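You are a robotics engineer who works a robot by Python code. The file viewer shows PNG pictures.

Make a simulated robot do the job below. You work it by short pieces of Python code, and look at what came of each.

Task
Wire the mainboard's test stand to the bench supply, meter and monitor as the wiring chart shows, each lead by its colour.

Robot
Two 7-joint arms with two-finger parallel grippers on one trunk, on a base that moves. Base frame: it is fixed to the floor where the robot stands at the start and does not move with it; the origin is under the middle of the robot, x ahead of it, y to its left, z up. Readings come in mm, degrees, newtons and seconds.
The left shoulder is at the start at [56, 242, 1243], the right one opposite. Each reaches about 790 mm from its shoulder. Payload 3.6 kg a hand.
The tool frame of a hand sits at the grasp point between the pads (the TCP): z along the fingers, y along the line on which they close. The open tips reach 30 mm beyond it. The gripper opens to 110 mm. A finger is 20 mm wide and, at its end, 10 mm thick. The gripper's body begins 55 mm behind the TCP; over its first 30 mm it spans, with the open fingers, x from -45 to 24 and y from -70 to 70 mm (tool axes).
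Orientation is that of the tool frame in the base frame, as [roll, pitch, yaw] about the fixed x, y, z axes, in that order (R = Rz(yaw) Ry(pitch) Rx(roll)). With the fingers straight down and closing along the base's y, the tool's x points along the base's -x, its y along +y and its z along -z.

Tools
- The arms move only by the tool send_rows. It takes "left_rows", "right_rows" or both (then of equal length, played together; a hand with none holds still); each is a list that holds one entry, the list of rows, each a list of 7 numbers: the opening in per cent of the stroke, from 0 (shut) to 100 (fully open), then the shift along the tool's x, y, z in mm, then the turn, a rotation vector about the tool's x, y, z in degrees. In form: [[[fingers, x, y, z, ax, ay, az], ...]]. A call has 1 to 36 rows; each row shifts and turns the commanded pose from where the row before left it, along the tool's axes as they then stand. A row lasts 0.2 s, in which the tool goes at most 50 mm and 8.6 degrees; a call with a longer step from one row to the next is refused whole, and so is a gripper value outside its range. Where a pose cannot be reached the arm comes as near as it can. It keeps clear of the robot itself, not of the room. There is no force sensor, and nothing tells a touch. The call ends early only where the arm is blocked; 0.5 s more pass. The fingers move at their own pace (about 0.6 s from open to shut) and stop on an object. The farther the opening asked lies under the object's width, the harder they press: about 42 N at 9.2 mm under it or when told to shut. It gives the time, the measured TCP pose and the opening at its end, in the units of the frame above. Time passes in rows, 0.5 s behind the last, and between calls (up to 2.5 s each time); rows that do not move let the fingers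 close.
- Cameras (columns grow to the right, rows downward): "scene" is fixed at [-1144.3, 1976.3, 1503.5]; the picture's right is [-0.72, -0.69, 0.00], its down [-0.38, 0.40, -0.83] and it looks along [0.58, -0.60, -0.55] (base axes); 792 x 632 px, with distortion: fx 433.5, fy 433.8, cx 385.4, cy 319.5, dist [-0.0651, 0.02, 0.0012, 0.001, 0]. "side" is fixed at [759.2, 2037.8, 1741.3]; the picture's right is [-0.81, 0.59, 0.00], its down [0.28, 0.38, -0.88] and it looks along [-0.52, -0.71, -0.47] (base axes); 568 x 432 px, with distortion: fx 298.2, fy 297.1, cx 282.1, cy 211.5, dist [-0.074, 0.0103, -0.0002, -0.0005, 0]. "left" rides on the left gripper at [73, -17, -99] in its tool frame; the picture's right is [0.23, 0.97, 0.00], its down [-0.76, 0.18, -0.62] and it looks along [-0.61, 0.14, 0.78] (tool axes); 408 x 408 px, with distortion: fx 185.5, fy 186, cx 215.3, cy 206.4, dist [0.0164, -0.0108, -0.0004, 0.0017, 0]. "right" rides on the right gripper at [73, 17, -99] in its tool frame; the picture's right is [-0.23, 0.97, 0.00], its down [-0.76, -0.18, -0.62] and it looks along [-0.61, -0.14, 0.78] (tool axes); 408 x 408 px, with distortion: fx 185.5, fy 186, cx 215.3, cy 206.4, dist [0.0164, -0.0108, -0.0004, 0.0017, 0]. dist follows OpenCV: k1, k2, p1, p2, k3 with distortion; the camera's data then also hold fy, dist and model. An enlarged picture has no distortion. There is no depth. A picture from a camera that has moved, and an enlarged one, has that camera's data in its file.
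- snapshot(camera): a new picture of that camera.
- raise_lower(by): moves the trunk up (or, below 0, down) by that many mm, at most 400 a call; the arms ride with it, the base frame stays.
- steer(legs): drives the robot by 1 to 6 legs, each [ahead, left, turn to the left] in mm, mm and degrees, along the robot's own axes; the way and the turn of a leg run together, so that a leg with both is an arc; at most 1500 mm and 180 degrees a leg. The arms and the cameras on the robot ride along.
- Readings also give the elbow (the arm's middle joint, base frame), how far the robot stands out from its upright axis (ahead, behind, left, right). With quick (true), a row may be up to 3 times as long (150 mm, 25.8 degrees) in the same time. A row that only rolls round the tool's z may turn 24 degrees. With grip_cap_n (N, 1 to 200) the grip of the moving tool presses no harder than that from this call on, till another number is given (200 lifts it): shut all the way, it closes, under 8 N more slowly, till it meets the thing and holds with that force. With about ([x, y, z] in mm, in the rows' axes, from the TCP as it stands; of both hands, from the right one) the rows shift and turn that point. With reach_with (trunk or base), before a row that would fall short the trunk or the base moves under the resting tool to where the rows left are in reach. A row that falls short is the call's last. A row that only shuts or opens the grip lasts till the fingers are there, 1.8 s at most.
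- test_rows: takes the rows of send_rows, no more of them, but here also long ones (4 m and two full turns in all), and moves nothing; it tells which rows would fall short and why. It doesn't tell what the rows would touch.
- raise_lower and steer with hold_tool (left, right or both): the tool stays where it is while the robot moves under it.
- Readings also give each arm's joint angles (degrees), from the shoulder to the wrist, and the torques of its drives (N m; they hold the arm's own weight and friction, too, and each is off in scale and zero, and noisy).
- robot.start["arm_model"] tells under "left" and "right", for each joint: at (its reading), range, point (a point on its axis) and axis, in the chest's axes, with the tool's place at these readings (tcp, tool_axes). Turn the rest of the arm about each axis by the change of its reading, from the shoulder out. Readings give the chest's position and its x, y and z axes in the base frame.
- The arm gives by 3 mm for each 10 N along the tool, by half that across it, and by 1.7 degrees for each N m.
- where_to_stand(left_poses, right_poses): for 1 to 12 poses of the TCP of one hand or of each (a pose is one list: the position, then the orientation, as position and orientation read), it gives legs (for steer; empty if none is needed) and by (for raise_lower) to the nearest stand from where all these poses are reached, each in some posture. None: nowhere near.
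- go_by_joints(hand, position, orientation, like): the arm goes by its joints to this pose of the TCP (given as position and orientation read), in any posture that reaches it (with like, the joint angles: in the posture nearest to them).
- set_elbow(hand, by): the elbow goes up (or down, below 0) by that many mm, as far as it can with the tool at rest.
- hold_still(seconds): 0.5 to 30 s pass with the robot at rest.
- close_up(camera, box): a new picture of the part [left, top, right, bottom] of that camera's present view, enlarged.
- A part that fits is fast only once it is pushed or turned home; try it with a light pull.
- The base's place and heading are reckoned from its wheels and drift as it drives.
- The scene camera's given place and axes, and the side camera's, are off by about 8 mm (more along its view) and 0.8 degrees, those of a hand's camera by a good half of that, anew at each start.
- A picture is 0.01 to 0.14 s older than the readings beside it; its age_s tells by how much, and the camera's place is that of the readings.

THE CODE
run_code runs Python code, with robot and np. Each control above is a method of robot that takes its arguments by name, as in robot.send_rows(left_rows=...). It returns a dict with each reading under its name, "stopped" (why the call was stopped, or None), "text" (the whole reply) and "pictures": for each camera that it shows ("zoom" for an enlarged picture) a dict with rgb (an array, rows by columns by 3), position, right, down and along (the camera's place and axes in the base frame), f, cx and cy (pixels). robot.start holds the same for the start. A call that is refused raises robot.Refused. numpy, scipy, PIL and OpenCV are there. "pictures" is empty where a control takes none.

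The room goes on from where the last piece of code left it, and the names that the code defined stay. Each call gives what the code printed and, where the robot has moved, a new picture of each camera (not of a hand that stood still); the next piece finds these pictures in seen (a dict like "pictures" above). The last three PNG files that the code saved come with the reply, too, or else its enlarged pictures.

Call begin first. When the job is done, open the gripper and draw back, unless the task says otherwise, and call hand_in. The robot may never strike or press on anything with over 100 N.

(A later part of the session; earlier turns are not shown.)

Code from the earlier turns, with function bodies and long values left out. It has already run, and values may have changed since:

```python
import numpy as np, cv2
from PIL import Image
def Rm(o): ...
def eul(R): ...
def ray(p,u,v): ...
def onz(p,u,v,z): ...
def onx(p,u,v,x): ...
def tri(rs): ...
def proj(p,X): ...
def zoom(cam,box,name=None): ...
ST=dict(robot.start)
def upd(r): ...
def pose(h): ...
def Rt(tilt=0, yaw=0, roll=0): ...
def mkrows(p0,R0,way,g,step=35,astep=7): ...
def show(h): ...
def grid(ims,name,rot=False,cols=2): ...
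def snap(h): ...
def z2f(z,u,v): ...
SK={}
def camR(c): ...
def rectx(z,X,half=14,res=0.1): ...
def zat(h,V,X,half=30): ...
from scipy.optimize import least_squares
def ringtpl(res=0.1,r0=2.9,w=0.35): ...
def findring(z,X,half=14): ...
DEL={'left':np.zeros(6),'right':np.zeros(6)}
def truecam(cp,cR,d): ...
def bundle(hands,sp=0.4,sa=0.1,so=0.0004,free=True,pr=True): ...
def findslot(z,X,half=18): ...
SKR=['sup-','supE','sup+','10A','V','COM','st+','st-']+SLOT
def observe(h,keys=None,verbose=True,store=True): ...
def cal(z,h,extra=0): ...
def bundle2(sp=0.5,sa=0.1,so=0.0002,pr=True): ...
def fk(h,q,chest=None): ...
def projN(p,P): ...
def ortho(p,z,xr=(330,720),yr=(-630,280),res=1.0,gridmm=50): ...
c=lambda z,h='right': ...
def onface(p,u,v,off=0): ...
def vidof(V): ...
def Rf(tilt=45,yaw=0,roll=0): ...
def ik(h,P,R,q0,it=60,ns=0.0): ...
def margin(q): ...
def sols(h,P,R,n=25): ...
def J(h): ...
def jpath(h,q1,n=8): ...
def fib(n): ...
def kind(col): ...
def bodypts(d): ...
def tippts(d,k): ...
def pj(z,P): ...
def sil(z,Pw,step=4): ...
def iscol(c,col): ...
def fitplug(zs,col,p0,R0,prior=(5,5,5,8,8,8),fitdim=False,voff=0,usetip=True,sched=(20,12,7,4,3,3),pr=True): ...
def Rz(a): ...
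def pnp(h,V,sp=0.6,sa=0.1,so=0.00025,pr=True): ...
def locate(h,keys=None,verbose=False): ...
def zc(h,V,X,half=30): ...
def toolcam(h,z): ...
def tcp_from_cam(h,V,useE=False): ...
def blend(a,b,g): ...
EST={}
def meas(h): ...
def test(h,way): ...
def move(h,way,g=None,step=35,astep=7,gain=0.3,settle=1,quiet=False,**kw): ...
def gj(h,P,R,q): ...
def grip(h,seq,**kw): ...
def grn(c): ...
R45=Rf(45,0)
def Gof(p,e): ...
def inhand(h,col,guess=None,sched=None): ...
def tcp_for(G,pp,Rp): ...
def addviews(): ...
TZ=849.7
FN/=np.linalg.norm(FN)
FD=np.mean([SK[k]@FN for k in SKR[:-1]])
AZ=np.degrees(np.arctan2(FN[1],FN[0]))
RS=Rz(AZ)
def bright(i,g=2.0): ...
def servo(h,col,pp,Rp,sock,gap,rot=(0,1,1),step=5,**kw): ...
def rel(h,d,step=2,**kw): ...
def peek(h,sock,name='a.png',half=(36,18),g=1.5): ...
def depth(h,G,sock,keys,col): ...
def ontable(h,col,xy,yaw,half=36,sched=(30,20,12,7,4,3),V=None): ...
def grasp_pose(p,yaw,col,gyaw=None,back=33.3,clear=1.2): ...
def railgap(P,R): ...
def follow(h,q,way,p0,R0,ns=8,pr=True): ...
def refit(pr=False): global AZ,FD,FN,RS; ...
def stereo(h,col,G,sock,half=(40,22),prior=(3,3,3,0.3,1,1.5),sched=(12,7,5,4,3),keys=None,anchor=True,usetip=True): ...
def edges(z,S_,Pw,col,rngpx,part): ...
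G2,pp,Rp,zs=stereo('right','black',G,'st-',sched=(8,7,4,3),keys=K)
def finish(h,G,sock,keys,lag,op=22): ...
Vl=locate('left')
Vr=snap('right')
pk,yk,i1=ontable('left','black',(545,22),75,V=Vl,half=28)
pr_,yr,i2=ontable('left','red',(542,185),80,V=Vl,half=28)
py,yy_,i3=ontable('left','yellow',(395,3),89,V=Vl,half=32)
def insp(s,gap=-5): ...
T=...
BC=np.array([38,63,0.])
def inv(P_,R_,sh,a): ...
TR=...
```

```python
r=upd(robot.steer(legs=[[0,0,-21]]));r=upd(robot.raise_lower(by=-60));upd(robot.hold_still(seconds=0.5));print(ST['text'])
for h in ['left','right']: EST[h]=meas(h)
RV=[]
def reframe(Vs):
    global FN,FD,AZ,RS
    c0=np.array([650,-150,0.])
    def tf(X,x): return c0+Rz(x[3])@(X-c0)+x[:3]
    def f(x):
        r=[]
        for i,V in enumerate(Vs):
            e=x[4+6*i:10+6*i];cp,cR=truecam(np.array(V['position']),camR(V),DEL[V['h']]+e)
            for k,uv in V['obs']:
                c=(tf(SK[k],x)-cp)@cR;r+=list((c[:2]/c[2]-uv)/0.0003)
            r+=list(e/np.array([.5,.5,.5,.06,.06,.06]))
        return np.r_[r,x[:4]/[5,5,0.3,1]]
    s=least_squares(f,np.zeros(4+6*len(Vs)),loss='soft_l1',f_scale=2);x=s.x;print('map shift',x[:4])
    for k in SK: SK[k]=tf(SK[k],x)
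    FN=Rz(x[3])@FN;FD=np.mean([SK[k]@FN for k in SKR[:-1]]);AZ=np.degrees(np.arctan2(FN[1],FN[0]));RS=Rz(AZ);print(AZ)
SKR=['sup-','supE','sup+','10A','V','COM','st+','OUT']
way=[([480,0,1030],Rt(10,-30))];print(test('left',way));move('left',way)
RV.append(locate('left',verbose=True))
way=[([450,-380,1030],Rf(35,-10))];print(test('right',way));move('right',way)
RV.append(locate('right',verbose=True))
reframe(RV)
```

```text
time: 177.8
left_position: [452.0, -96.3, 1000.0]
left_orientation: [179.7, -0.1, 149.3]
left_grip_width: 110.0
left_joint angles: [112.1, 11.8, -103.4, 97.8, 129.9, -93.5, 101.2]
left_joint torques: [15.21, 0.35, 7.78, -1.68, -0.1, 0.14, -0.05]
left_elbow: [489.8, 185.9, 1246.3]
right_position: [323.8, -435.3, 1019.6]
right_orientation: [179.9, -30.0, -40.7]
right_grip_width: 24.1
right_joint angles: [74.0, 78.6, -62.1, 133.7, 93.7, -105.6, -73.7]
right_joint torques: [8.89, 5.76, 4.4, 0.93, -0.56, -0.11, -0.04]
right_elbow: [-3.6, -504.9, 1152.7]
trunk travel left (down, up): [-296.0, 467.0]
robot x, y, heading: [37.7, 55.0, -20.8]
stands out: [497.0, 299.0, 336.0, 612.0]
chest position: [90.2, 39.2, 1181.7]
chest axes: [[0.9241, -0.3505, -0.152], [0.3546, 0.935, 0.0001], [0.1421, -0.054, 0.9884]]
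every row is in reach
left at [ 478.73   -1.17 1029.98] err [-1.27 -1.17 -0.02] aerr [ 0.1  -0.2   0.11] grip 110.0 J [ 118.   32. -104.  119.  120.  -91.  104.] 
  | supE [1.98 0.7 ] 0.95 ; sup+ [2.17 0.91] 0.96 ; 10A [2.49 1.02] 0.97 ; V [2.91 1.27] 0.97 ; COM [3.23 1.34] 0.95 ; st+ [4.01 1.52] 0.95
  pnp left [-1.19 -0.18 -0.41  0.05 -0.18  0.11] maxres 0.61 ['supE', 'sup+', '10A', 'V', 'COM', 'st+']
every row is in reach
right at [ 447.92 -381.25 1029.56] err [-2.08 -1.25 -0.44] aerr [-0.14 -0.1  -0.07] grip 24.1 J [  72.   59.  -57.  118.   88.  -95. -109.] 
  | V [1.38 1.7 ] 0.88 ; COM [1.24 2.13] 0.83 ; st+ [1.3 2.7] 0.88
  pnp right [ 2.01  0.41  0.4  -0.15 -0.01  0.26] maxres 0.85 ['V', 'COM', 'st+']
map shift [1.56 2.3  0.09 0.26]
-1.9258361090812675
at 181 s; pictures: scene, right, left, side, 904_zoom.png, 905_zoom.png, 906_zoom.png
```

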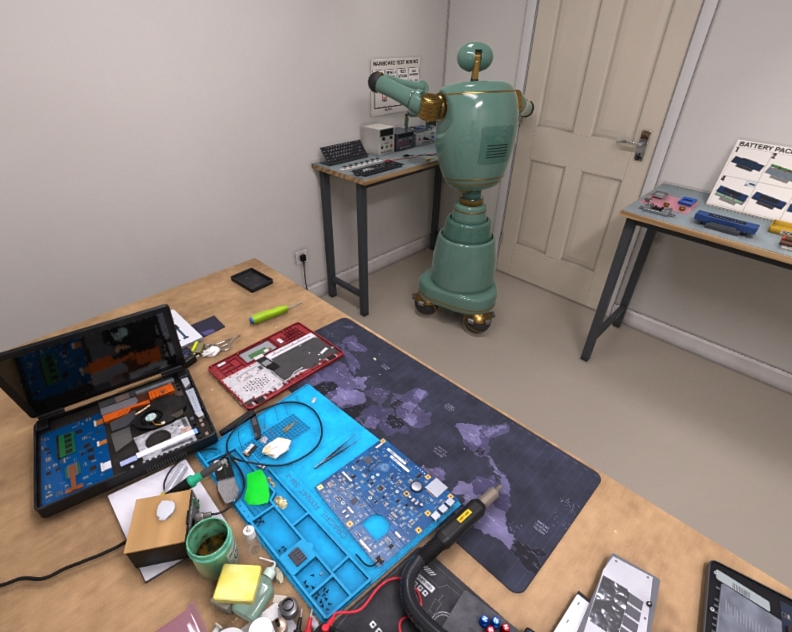

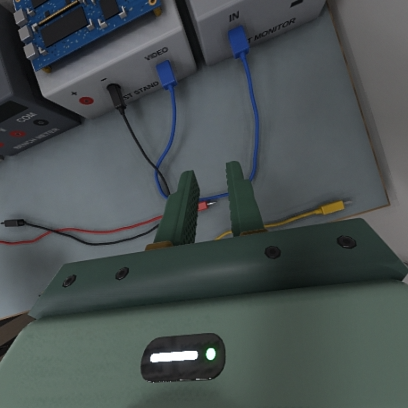

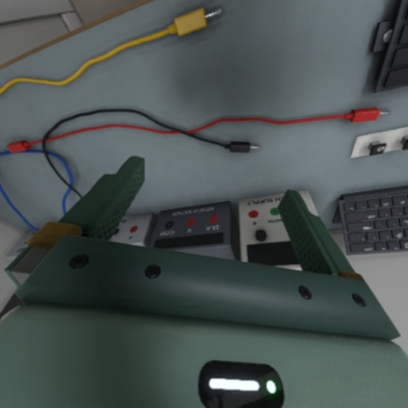

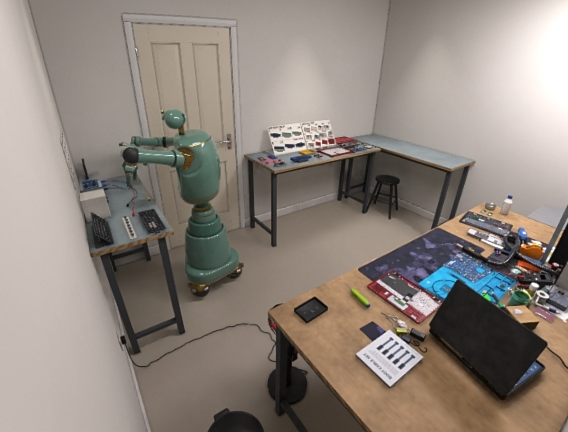

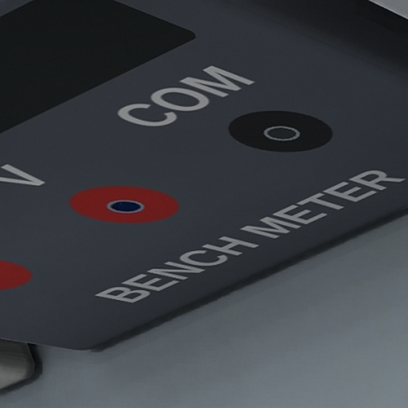

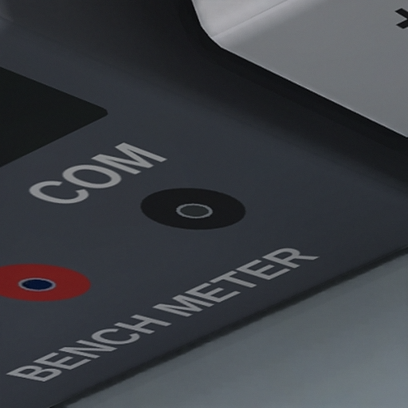

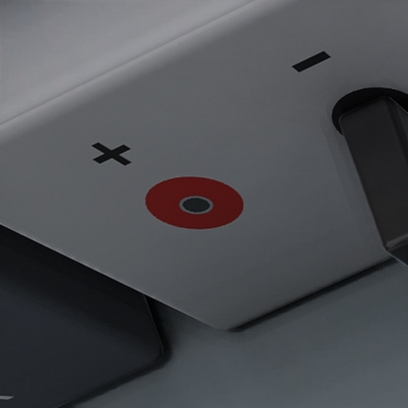

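```python
pk=pk+[1,2,0]
Pg,Rg=grasp_pose(pk,yk,'black')
pre=insp('sup-',16+12)
way=[([500,20,1020],Rt(0,-75)),([520,10,980],Rf(20,yk)),(Pg+[0,0,30],Rg)]
print(test('left',way+[(Pg,Rg),(Pg+[0,10,60],Rg),(pre[0]+[-20,0,15],Rf(45,25)),pre,insp('sup-')]))
wr=[([450,-380,1030],Rf(35,-10)@Rz(90)),([450,-380,1030],Rt(35,10)),([470,-350,980],Rt(38,55))]
print(test('right',wr));follow('right',J('right'),wr,*EST['right'])
wr2=[([450,-380,1030],Rf(35,-10)@Rz(-90)),([450,-380,1030],Rt(35,10)),([470,-350,980],Rt(38,55))]
print(test('right',wr2));follow('right',J('right'),wr2,*EST['right']);
```

```text
every row is in reach
every row is in reach
[ 450. -380. 1030.] [ 77.  60. -63. 118.  87. -91. -19.] 26 [  92. -494. 1128.]
[ 450. -380. 1030.] [ 77.  63. -62. 113.  97. -80.  40.] 26 [  76. -498. 1132.]
[ 470. -350.  980.] [ 69.  53. -56.  92. 123. -85. -20.] 26 [ 118. -478. 1091.]
right hand would fall short: row 9, 10, 11, 12, 13, 14, 15, 16, 17, 18, 19, 20, 21, 22, 23, 24, 25, 26 (row 9: joint 7 at its end (1 is at the shoulder); short by 0.0 mm and 4.0 degrees; another posture of the arm reaches the last pose; with reach_with the robot looks for a place from which the rows are in reach)
fail [  80.   61.  -66.  118.   87.  -90. -172.]
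at 181 s; pictures: scene, side
```

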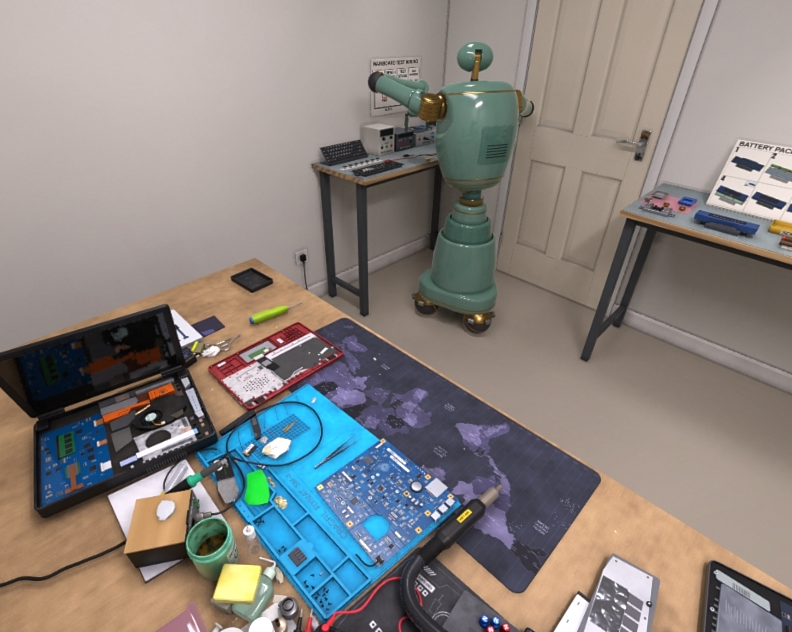

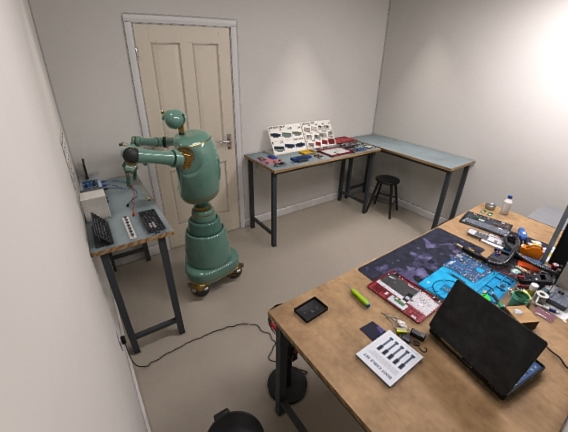

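```python
move('right',wr,g=100)
RV=[locate('right')]
move('left',way,g=26)
Vl=locate('left');RV.append(Vl)
pk,yk,i1=ontable('left','black',pk,yk,V=Vl,sched=(25,15,10,8,7,4,3),half=40)
grid([i1],'a.png',cols=1)
```

```text
right at [ 467.65 -350.77  981.12] err [-2.35 -0.77  1.12] aerr [-0.02 -0.16  0.17] grip 109.4 J [ 65.  51. -50.  92. 122. -90. -18.] 
  pnp right [-0.54  0.42 -0.43 -0.12  0.    0.01] maxres 0.67 ['sup-', 'supE', 'sup+', '10A', 'V', 'COM', 'st+']
left at [535.39  -6.61 909.11] err [-0.59  0.47 -0.09] aerr [0.1  0.24 0.11] grip 28.4 J [ 102.   -1. -122.   75.  139. -131.   33.] 
  pnp left [-0.21  0.5   0.33 -0.03 -0.04 -0.02] maxres 0.36 ['sup-', 'supE', 'sup+', '10A']
plug black p [546.32  24.42 856.09] eul [-0.15  0.   71.68] n [(0, 0, 72), (0, 1, 37)] med res px 0.23
at 192 s; pictures: scene, right, left, side, a.png
```

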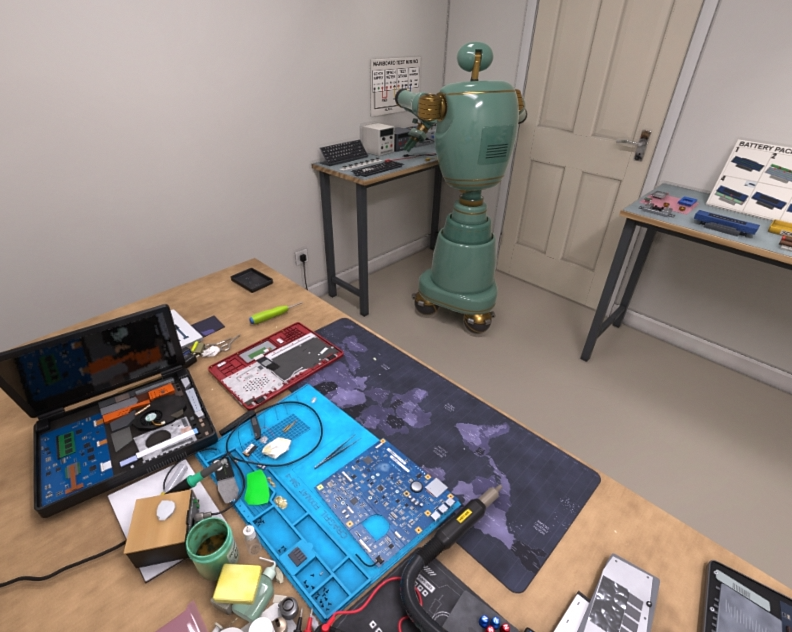

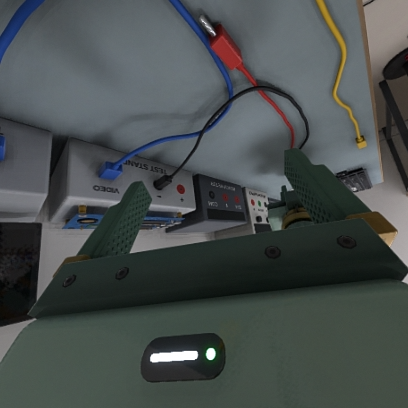

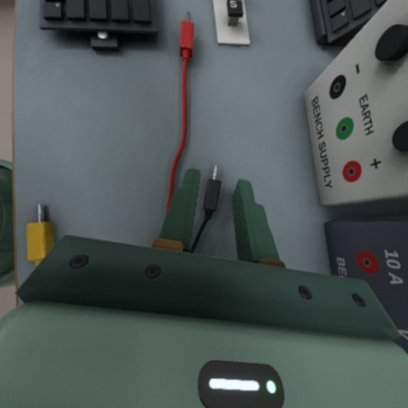

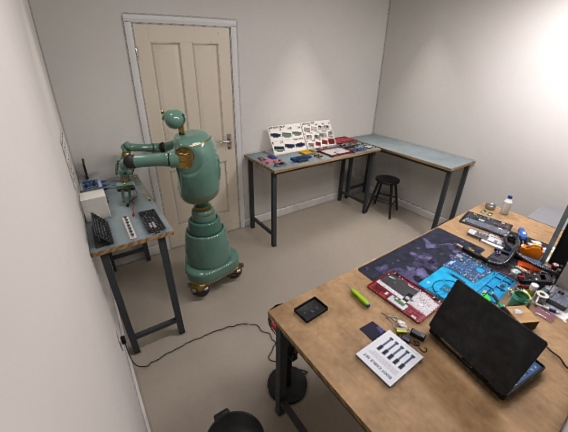

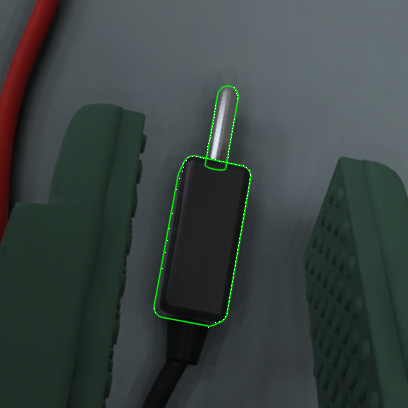

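```python
reframe(RV)
def pick(h,p,yaw,col):
    Pg,Rg=grasp_pose(p,yaw,col)
    move(h,[(Pg+[0,0,12],Rg),(Pg,Rg)],step=6)
    grip(h,[21,17,13,9,0,0])
    G,im=inhand(h,col,Gof([33.3,0,-23.1],[0,0,0]),sched=(15,10,8,7,4,3))
    move(h,[(Pg+[0,0,30],Rg)],step=12)
    Image.fromarray(im).save('c.png')
    v=R45@G[0];return Gof([v[0]-0.4,v[1],-23.0],[0,0,0]),Pg,Rg
G,Pg,Rg=pick('left',pk,yk,'black')
pre=tcp_for(G,SK['sup-']-FN*(16+12),RS);print(pre[0])
way=[(Pg+[5,15,60],Rf(45,60)),(pre[0]+[-18,-15,15],Rf(45,25)),pre]
move('left',way,step=15,astep=5)
way=[([490,-150,945],Rt(38,60))]
print(test('right',way));move('right',way)
G2,pp,Rp,zs=stereo('left','black',G,'sup-',sched=(12,9,8,7,4,3))
```

```text
map shift [-0.02  0.53 -0.   -0.04]
-1.964185478208929
left at [535.94  -8.63 878.88] err [ 0.08 -1.43 -0.32] aerr [-0.17  0.24  0.1 ] grip 28.4 J [  97.   -2. -122.   71.  134. -129.   32.] 
left grip 12.1 [534.6, -7.7, 879.7]
in hand (level frame) [ 33.66   0.55 -23.24] eul [-0.25  0.16 -0.06]
left at [535.84  -7.58 910.09] err [-0.02 -0.39  0.89] aerr [-0.04  0.    0.02] grip 12.1 J [ 101.   -1. -121.   75.  139. -132.   34.] 
[599.14  88.87 917.62]
left at [598.29  87.8  917.62] err [-0.85 -1.08  0.01] aerr [ 0.44 -0.19 -0.36] grip 12.1 J [  91.   46. -108.  122.   60. -102.  -42.] 
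every row is in reach
right at [ 487.92 -148.83  945.29] err [-2.08  1.17  0.29] aerr [ 0.28 -0.06  0.07] grip 109.4 J [ 64.  32. -60. 103. 100. -82.   2.] 
  pnp left [-0.25 -0.21  0.3   0.01 -0.   -0.06] maxres 0.45 ['sup-', 'supE', 'sup+', '10A']
  pnp right [-1.1  -0.18 -0.28 -0.05 -0.05  0.05] maxres 1.0 ['sup-', 'supE', 'sup+', '10A', 'COM']
   anchor px [-0.03 -0.01]
   anchor px [-0.5  -0.45]
plug black p [632.46  87.75 895.04] eul [ 0.45  0.24 -2.03] n [(0, 0, 40), (0, 1, 47), (1, 0, 32), (1, 1, 33)] med res px 0.31 
tip rel socket (in,left,up) [-11.91  -0.54   0.35] plug eul rel [ 0.45  0.24 -0.06] | in hand [ 33.72   0.59 -23.38] [-0.02  0.39  0.14]
at 202 s; pictures: scene, right, left, side, c.png, a.png
```

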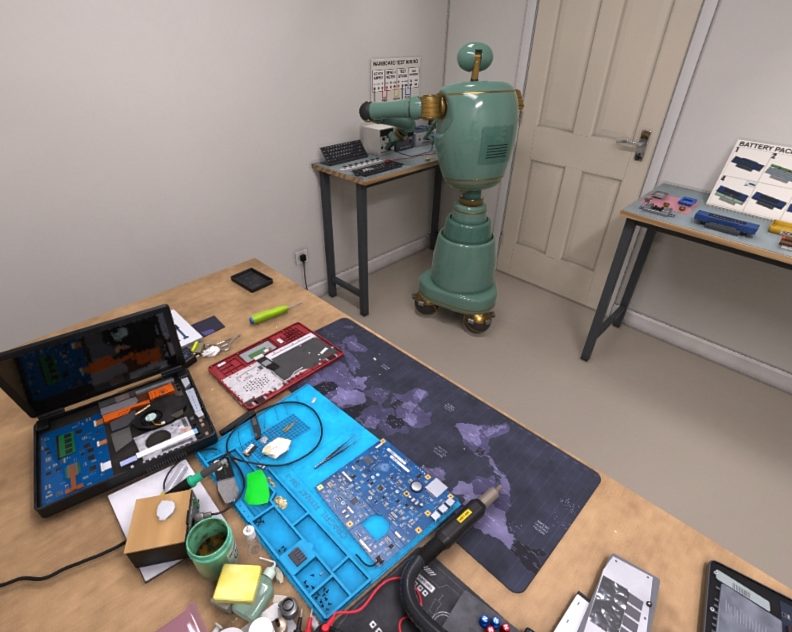

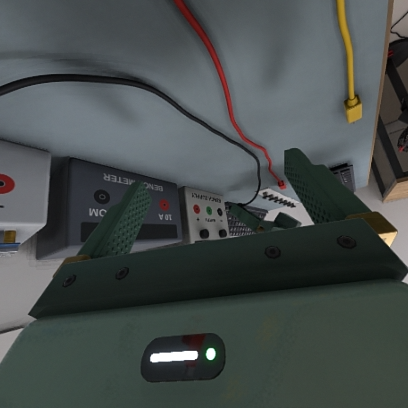

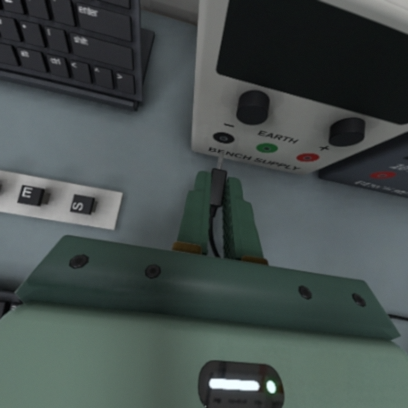

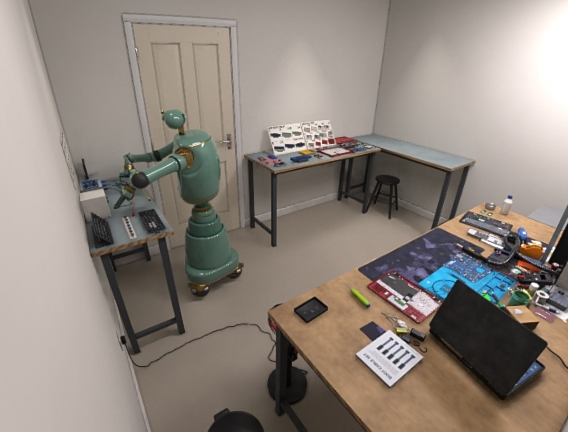

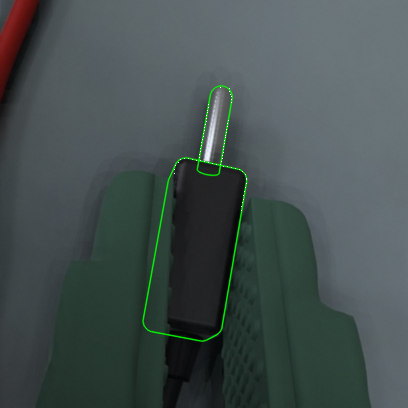

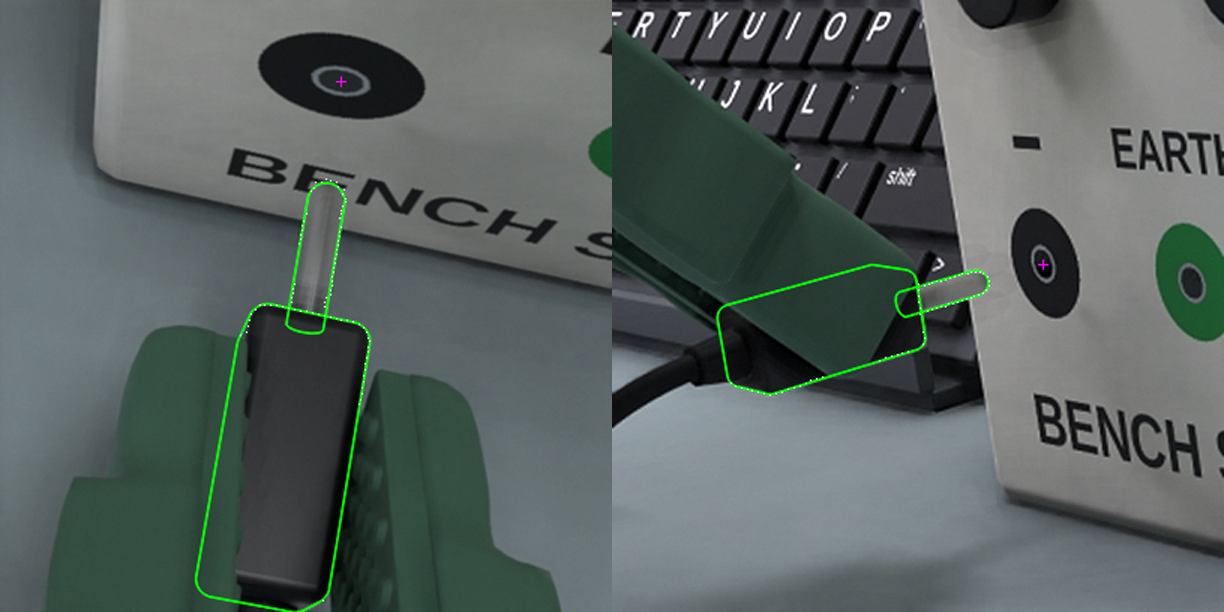

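```python
def enter(h,col,G,pp,Rp,sock,keys=None):
    servo(h,col,pp,Rp,sock,6.5,rot=(0,0.7,0.7))
    G2,pp,Rp,zs=stereo(h,col,G,sock,sched=(8,7,4,3),keys=keys)
    tip=RS.T@(pp+Rp@[16,0,0]-SK[sock])
    if np.hypot(tip[1],tip[2])>1.3: print('too far off, not entering');return G2,False
    rel(h,[-tip[0]-2.3,-tip[1],-tip[2]],settle=1)
    rel(h,[8,0,0],step=1.3,settle=1)
    peek(h,sock,'b.png');return G2,True
G2,ok=enter('left','black',G2,pp,Rp,'sup-')
```

```text
left at [602.96  88.4  918.42] err [-1.29 -0.47  1.3 ] aerr [ 0.28  0.03 -0.12] grip 12.1 J [  91.   46. -107.  121.   60. -101.  -43.] 
  pnp left [-0.63 -1.19  0.83  0.06 -0.09 -0.02] maxres 0.4 ['sup-', 'supE', 'sup+']
  pnp right [-1.09 -0.08 -0.19 -0.06 -0.05  0.05] maxres 0.98 ['sup-', 'supE', 'sup+', '10A', 'COM']
   anchor px [-0.13  0.05]
   anchor px [-0.49 -0.47]
plug black p [638.05  88.38 894.83] eul [ 0.46  0.43 -1.92] n [(0, 0, 38), (0, 1, 48), (1, 0, 31), (1, 1, 32)] med res px 0.31 
tip rel socket (in,left,up) [-6.36  0.3   0.09] plug eul rel [0.46 0.43 0.04] | in hand [ 33.66   0.61 -23.25] [-0.05  0.64  0.16]
left at [607.92  88.67 917.33] err [ 0.02  0.38 -0.09] aerr [ 0.2   0.09 -0.24] grip 12.1 J [  91.   46. -107.  121.   59. -100.  -44.] 
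left at [615.4   87.23 917.22] err [-0.5  -0.78 -0.19] aerr [ 0.12  0.01 -0.24] grip 12.1 J [  92.   46. -107.  119.   59.  -98.  -45.]
at 205 s; pictures: scene, left, side, a.png, b.png
```

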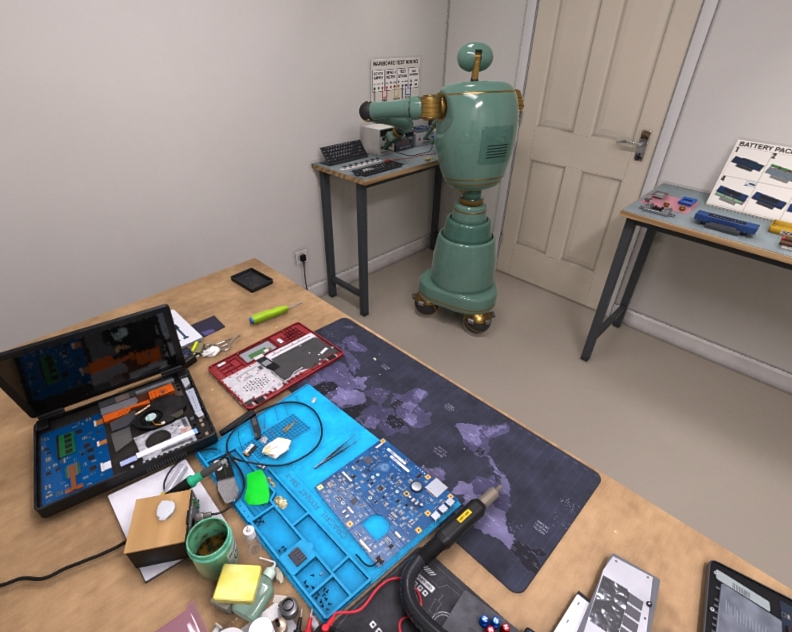

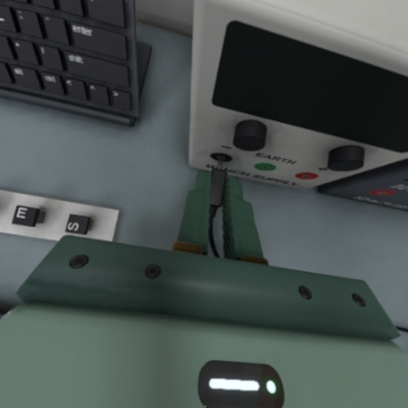

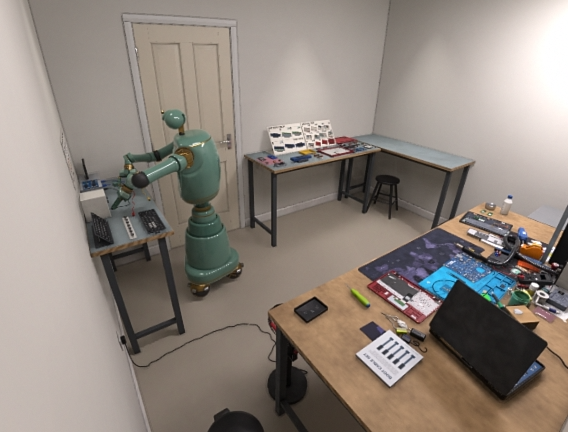

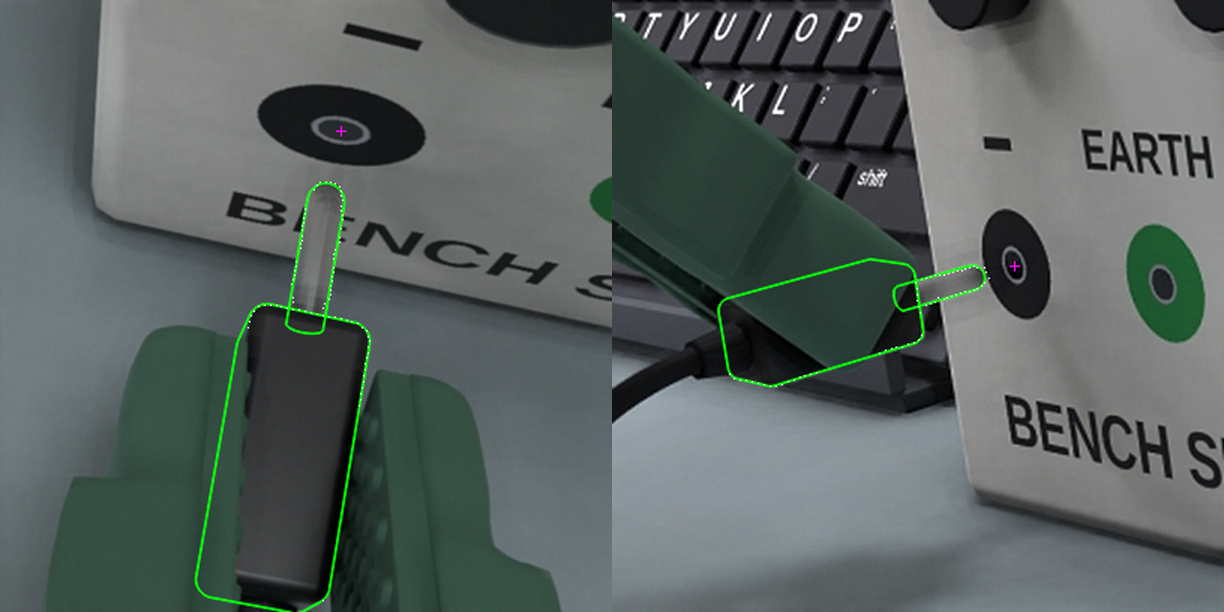

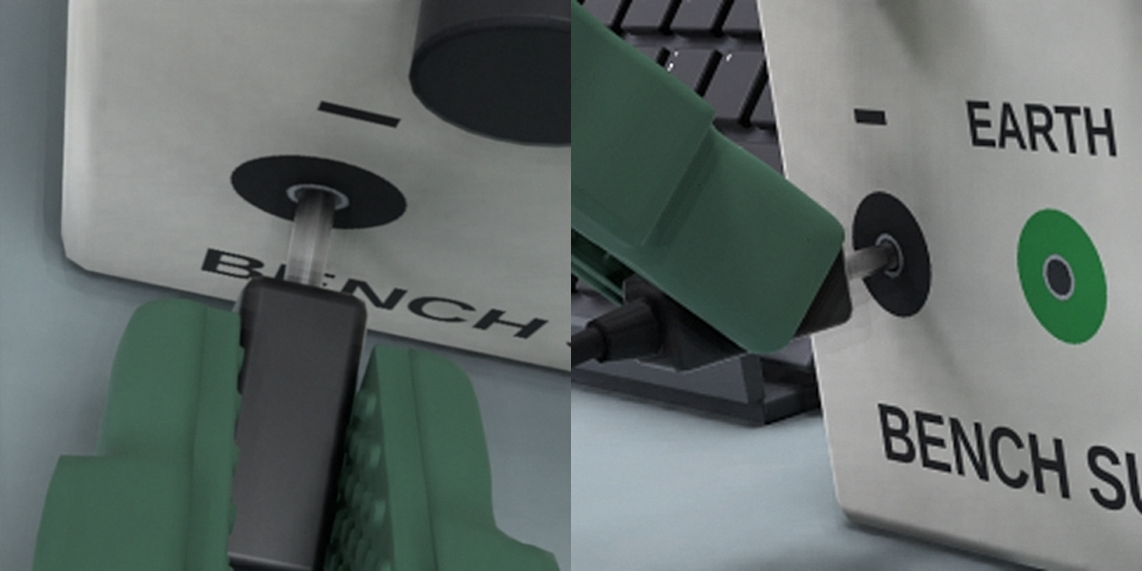

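```python
def home(h,G,sock,keys):
    rel(h,[14.0,0,0],step=1.4,settle=1);a=depth(h,G,sock,keys,None)
    rel(h,[1.3,0,0],step=0.7,settle=1);b=depth(h,G,sock,keys,None)
    peek(h,sock,'a.png')
    return (EST[h][0]-meas(h)[0])@FN
K=['supE','sup+','10A','V']
lag=home('left',G2,'sup-',K);print(lag)
```

```text
left at [627.22  88.03 918.45] err [-2.67  0.5   1.04] aerr [-0.1   0.14 -0.14] grip 12.1 J [  92.   46. -106.  117.   58.  -96.  -48.] 
  pnp left [ 0.2   0.48  0.57 -0.03 -0.02  0.01] maxres 0.47 ['supE', 'sup+']
   body front rel socket [-0.02  0.2   0.55]
left at [627.24  88.1  918.54] err [-3.95  0.61  1.13] aerr [-0.11  0.18 -0.17] grip 12.1 J [  92.   46. -106.  117.   58.  -96.  -48.] 
  pnp left [ 0.2   0.45  0.63 -0.03 -0.02  0.01] maxres 0.52 ['supE', 'sup+']
   body front rel socket [0.01 0.2  0.53]
3.969013854967131
at 208 s; pictures: scene, left, side, a.png
```

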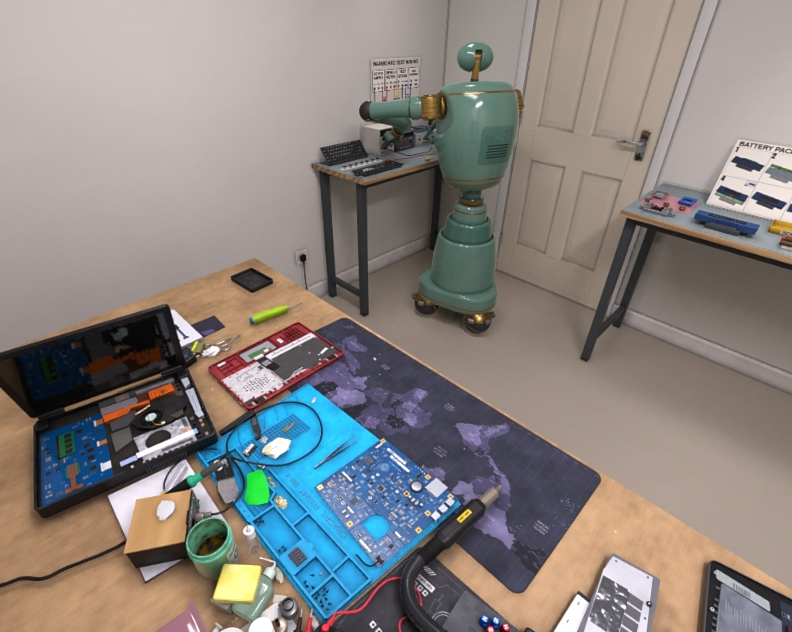

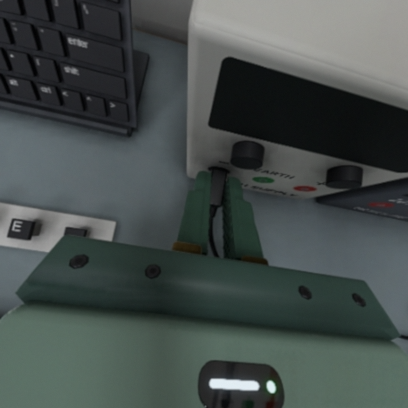

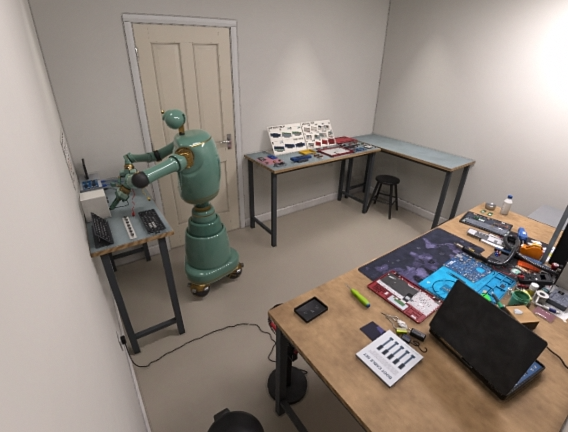

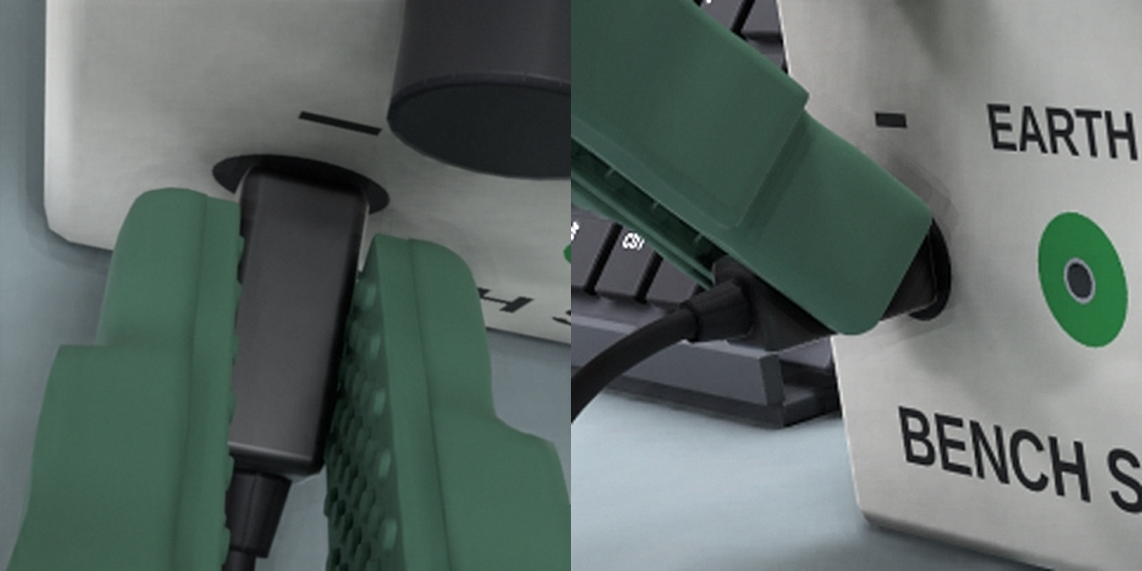

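```python
def finish(h,G,sock,keys,lag,op=21):
    rel(h,[-lag-0.7,0,0],step=1.5);b=depth(h,G,sock,keys,None)
    rel(h,[2.5,0,0],step=1.2,settle=0,quiet=True);rel(h,[-1.4,0,0],step=1.4,settle=0,quiet=True)
    grip(h,[6,11,15,op,op])
    rel(h,[-20,0,22],step=8,gain=0.3)
    peek(h,sock,'b.png',half=(45,18))
finish('left',G2,'sup-',K,lag)
pr_=pr_+[0.5,2.5,0]
Pg,Rg=grasp_pose(pr_,yr,'red')
way=[([570,100,985],Rf(45,5)),([540,140,970],Rf(45,50)),(Pg+[0,0,60],Rg),(Pg+[0,0,32],Rg)]
print(test('left',way+[(Pg,Rg)]));move('left',way,g=20)
Vl=locate('left',['supE','sup+'])
pr_,yr,i1=ontable('left','red',pr_,yr,V=Vl,sched=(25,15,10,8,7,4,3),half=40)
grid([i1,ortho(cal(Vl,'left',Vl['E']),TZ+10,xr=(440,644),yr=(80,284),res=0.5)],'a.png')
```

```text
left at [627.02  87.68 917.88] err [0.5  0.03 0.47] aerr [-0.15 -0.05 -0.16] grip 12.1 J [  92.   46. -106.  117.   58.  -96.  -47.] 
  pnp left [-0.4   0.1   0.13 -0.01 -0.04  0.01] maxres 0.13 ['supE', 'sup+']
   body front rel socket [0.11 0.13 0.21]
left grip 22.4 [628.5, 88.1, 916.8]
left at [608.34  88.69 939.02] err [ 0.7   0.4  -0.39] aerr [-0.12  0.05 -0.04] grip 22.4 J [  94.   47. -106.  122.   63. -102.  -44.] 
every row is in reach
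left at [536.51 153.19 910.85] err [ 0.8  -0.39 -0.35] aerr [-0.08 -0.11  0.12] grip 22.4 J [ 108.   26. -127.  104.  132. -125.   40.] 
plug red p [541.71 185.19 856.1 ] eul [ 0.03 -0.01 80.44] n [(0, 0, 59), (0, 1, 28)] med res px 0.75
at 217 s; pictures: scene, left, side, b.png, a.png
```

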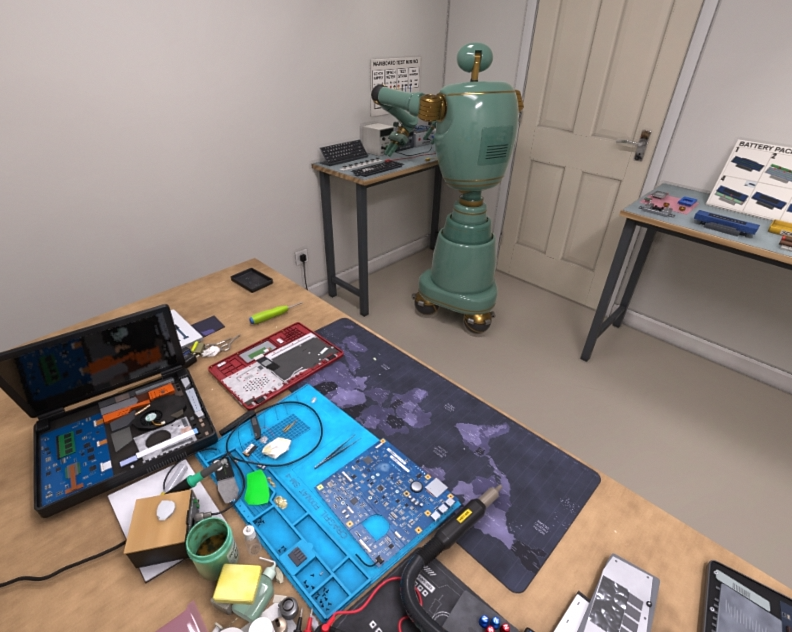

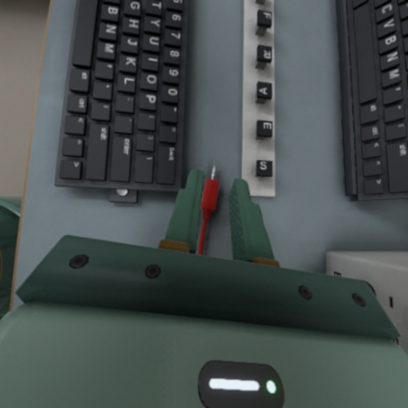

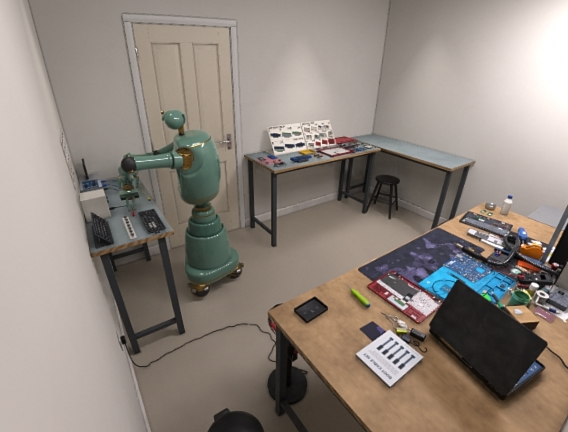

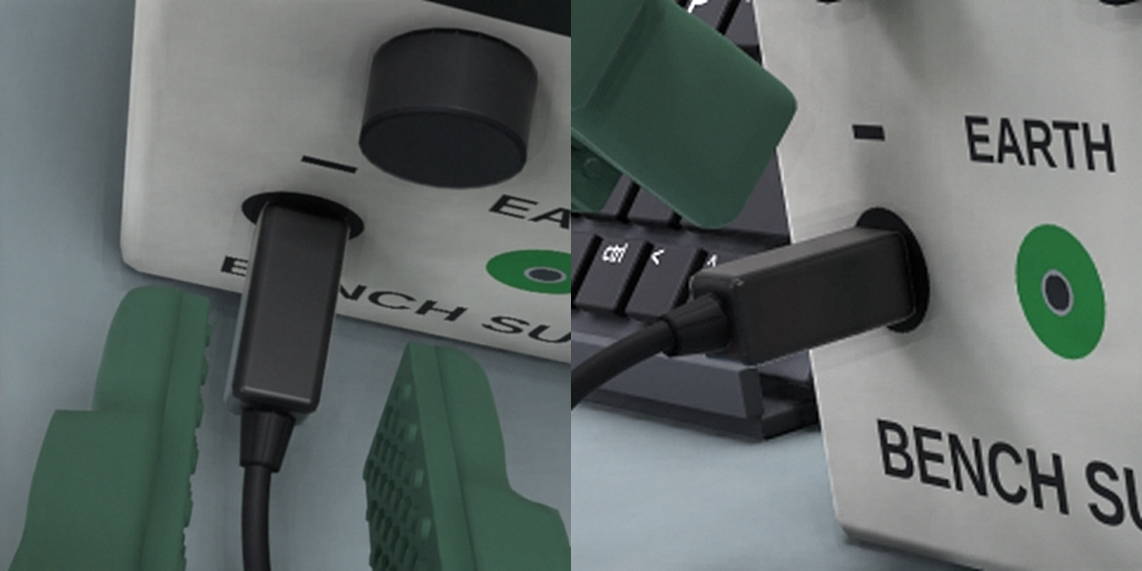

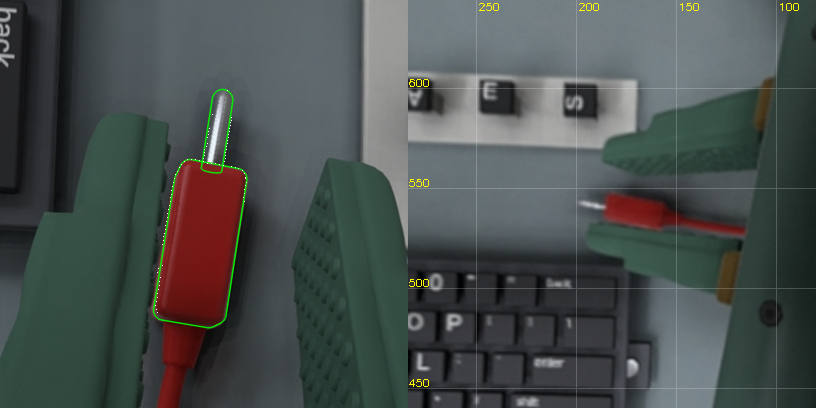

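```python
move('right',[([480,-300,1010],Rt(20,55))])
G,Pg,Rg=pick('left',pr_,80,'red')
way=[(Pg+[-10,-5,90],Rg),([520,150,1100],Rf(45,65))]
print(test('left',way));move('left',way,step=15)
Vr=locate('right')
grid([ortho(cal(Vr,'right',Vr['E']),TZ+4)],'a.png',cols=1)
```

```text
right at [ 479.5  -299.98 1009.3 ] err [-0.5   0.02 -0.7 ] aerr [ 0.04 -0.08 -0.03] grip 109.4 J [  83.   43.  -65.   95.  121. -105.    7.] 
left at [535.72 151.14 878.69] err [-0.21 -1.26 -0.51] aerr [ 0.01 -0.   -0.06] grip 22.4 J [ 103.   24. -127.  101.  128. -123.   40.] 
left grip 11.7 [536.5, 152.9, 880.2]
in hand (level frame) [ 34.04   0.43 -23.21] eul [-0.18 -0.02  0.02]
left at [536.43 152.06 909.14] err [ 0.5  -0.34 -0.06] aerr [ 0.04  0.2  -0.05] grip 11.7 J [ 107.   26. -127.  103.  132. -126.   41.] 
every row is in reach
left at [ 520.97  150.51 1099.88] err [ 0.97  0.51 -0.12] aerr [-0.08 -0.23  0.21] grip 11.7 J [ 137.   29. -124.  119.  153. -138.   33.] 
  pnp right [-0.2   0.56  0.46 -0.09 -0.09  0.01] maxres 0.65 ['10A', 'V', 'COM', 'st+']
at 227 s; pictures: scene, right, left, side, c.png, a.png
```

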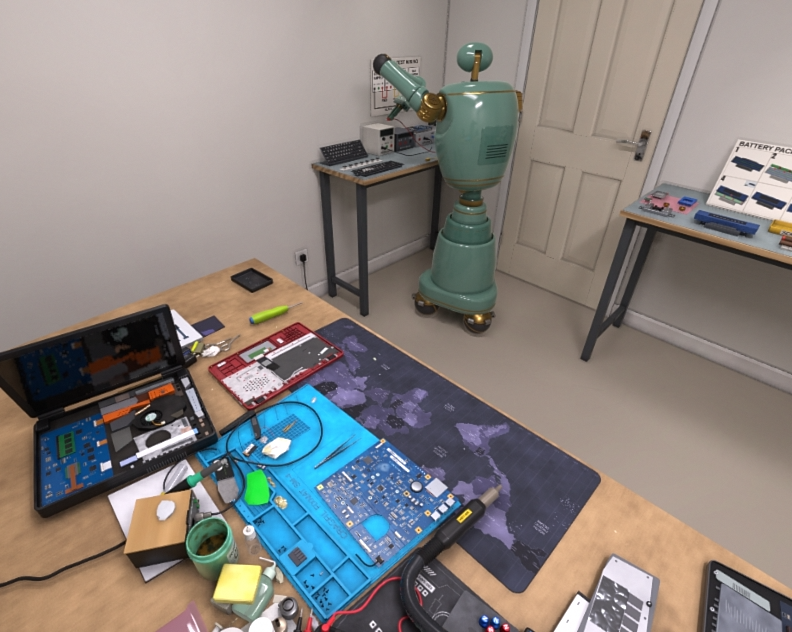

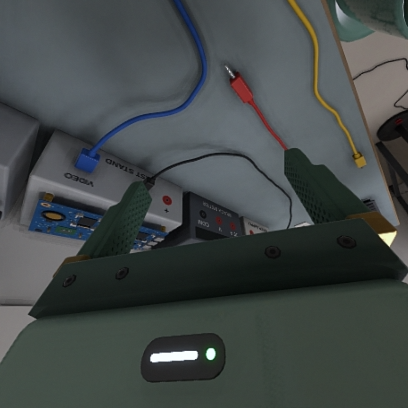

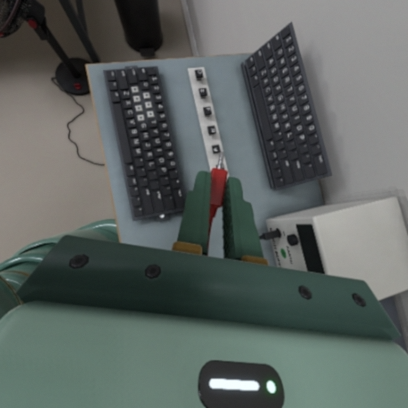

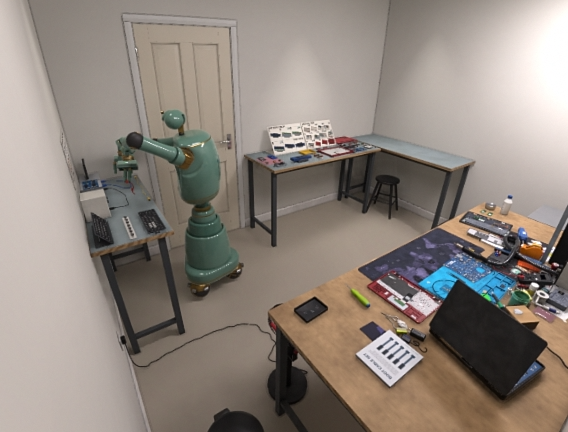

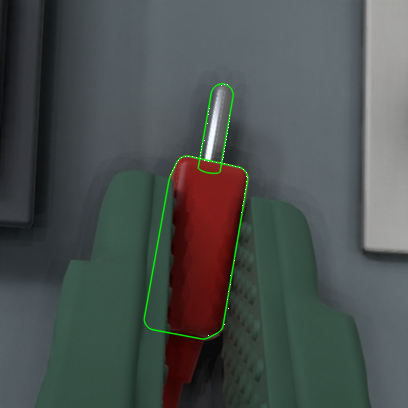

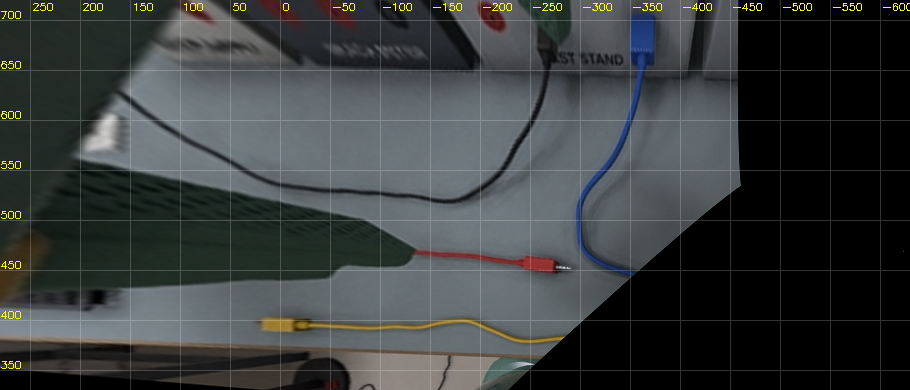

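```python
pre=tcp_for(G,SK['sup+']-FN*(16+12),RS);print(pre[0])
way=[([530,160,1135],Rf(45,45)),([560,140,1060],Rf(45,0)),([565,110,985],Rf(45,-10)),([580,30,955],Rf(45,-5)),pre]
print(test('left',way+[(pre[0]+FN*35,pre[1])]))
move('left',way,step=18,astep=5)
Vr=locate('right');o1=ortho(cal(Vr,'right',Vr['E']),TZ+4);Image.fromarray(o1).save('b.png')
way=[([490,-225,950],Rt(38,60))]
print(test('right',way));move('right',way)
SKR=['supE','sup+','10A','V','COM','st+','OUT']
G2,pp,Rp,zs=stereo('left','red',G,'sup+',sched=(12,9,8,7,4,3))
```

```text
[596.14  12.96 917.58]
every row is in reach
left at [595.24  12.78 916.99] err [-0.9  -0.18 -0.59] aerr [ 0.31 -0.13 -0.2 ] grip 11.7 J [  84.   33.  -97.  113.   65. -111.  -40.] 
  pnp right [-0.2   0.65  0.32 -0.12 -0.04  0.  ] maxres 0.75 ['sup+', '10A', 'V', 'COM', 'st+']
every row is in reach
right at [ 490.41 -225.18  949.81] err [ 0.41 -0.18 -0.19] aerr [-0.22 -0.07  0.24] grip 109.4 J [ 65.  39. -57.  98. 109. -84.  -9.] 
  pnp left [-0.07 -0.75  0.28  0.04 -0.04  0.02] maxres 0.33 ['supE', 'sup+', '10A', 'V', 'COM']
  pnp right [ 0.06 -0.42  0.55 -0.06 -0.03  0.13] maxres 0.89 ['supE', 'sup+', '10A', 'V', 'COM', 'st+']
   anchor px [0.06 0.09]
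   anchor px [-0.17 -0.27]
plug red p [629.28  13.29 895.77] eul [ 0.22 -0.06 -2.06] n [(0, 0, 36), (0, 1, 57), (1, 0, 34), (1, 1, 24)] med res px 0.23 
tip rel socket (in,left,up) [-12.53   1.01   1.21] plug eul rel [ 0.22 -0.06 -0.09] | in hand [ 33.55   0.58 -22.4 ] [-0.01  0.08  0.16]
at 234 s; pictures: scene, right, left, side, b.png, a.png
```

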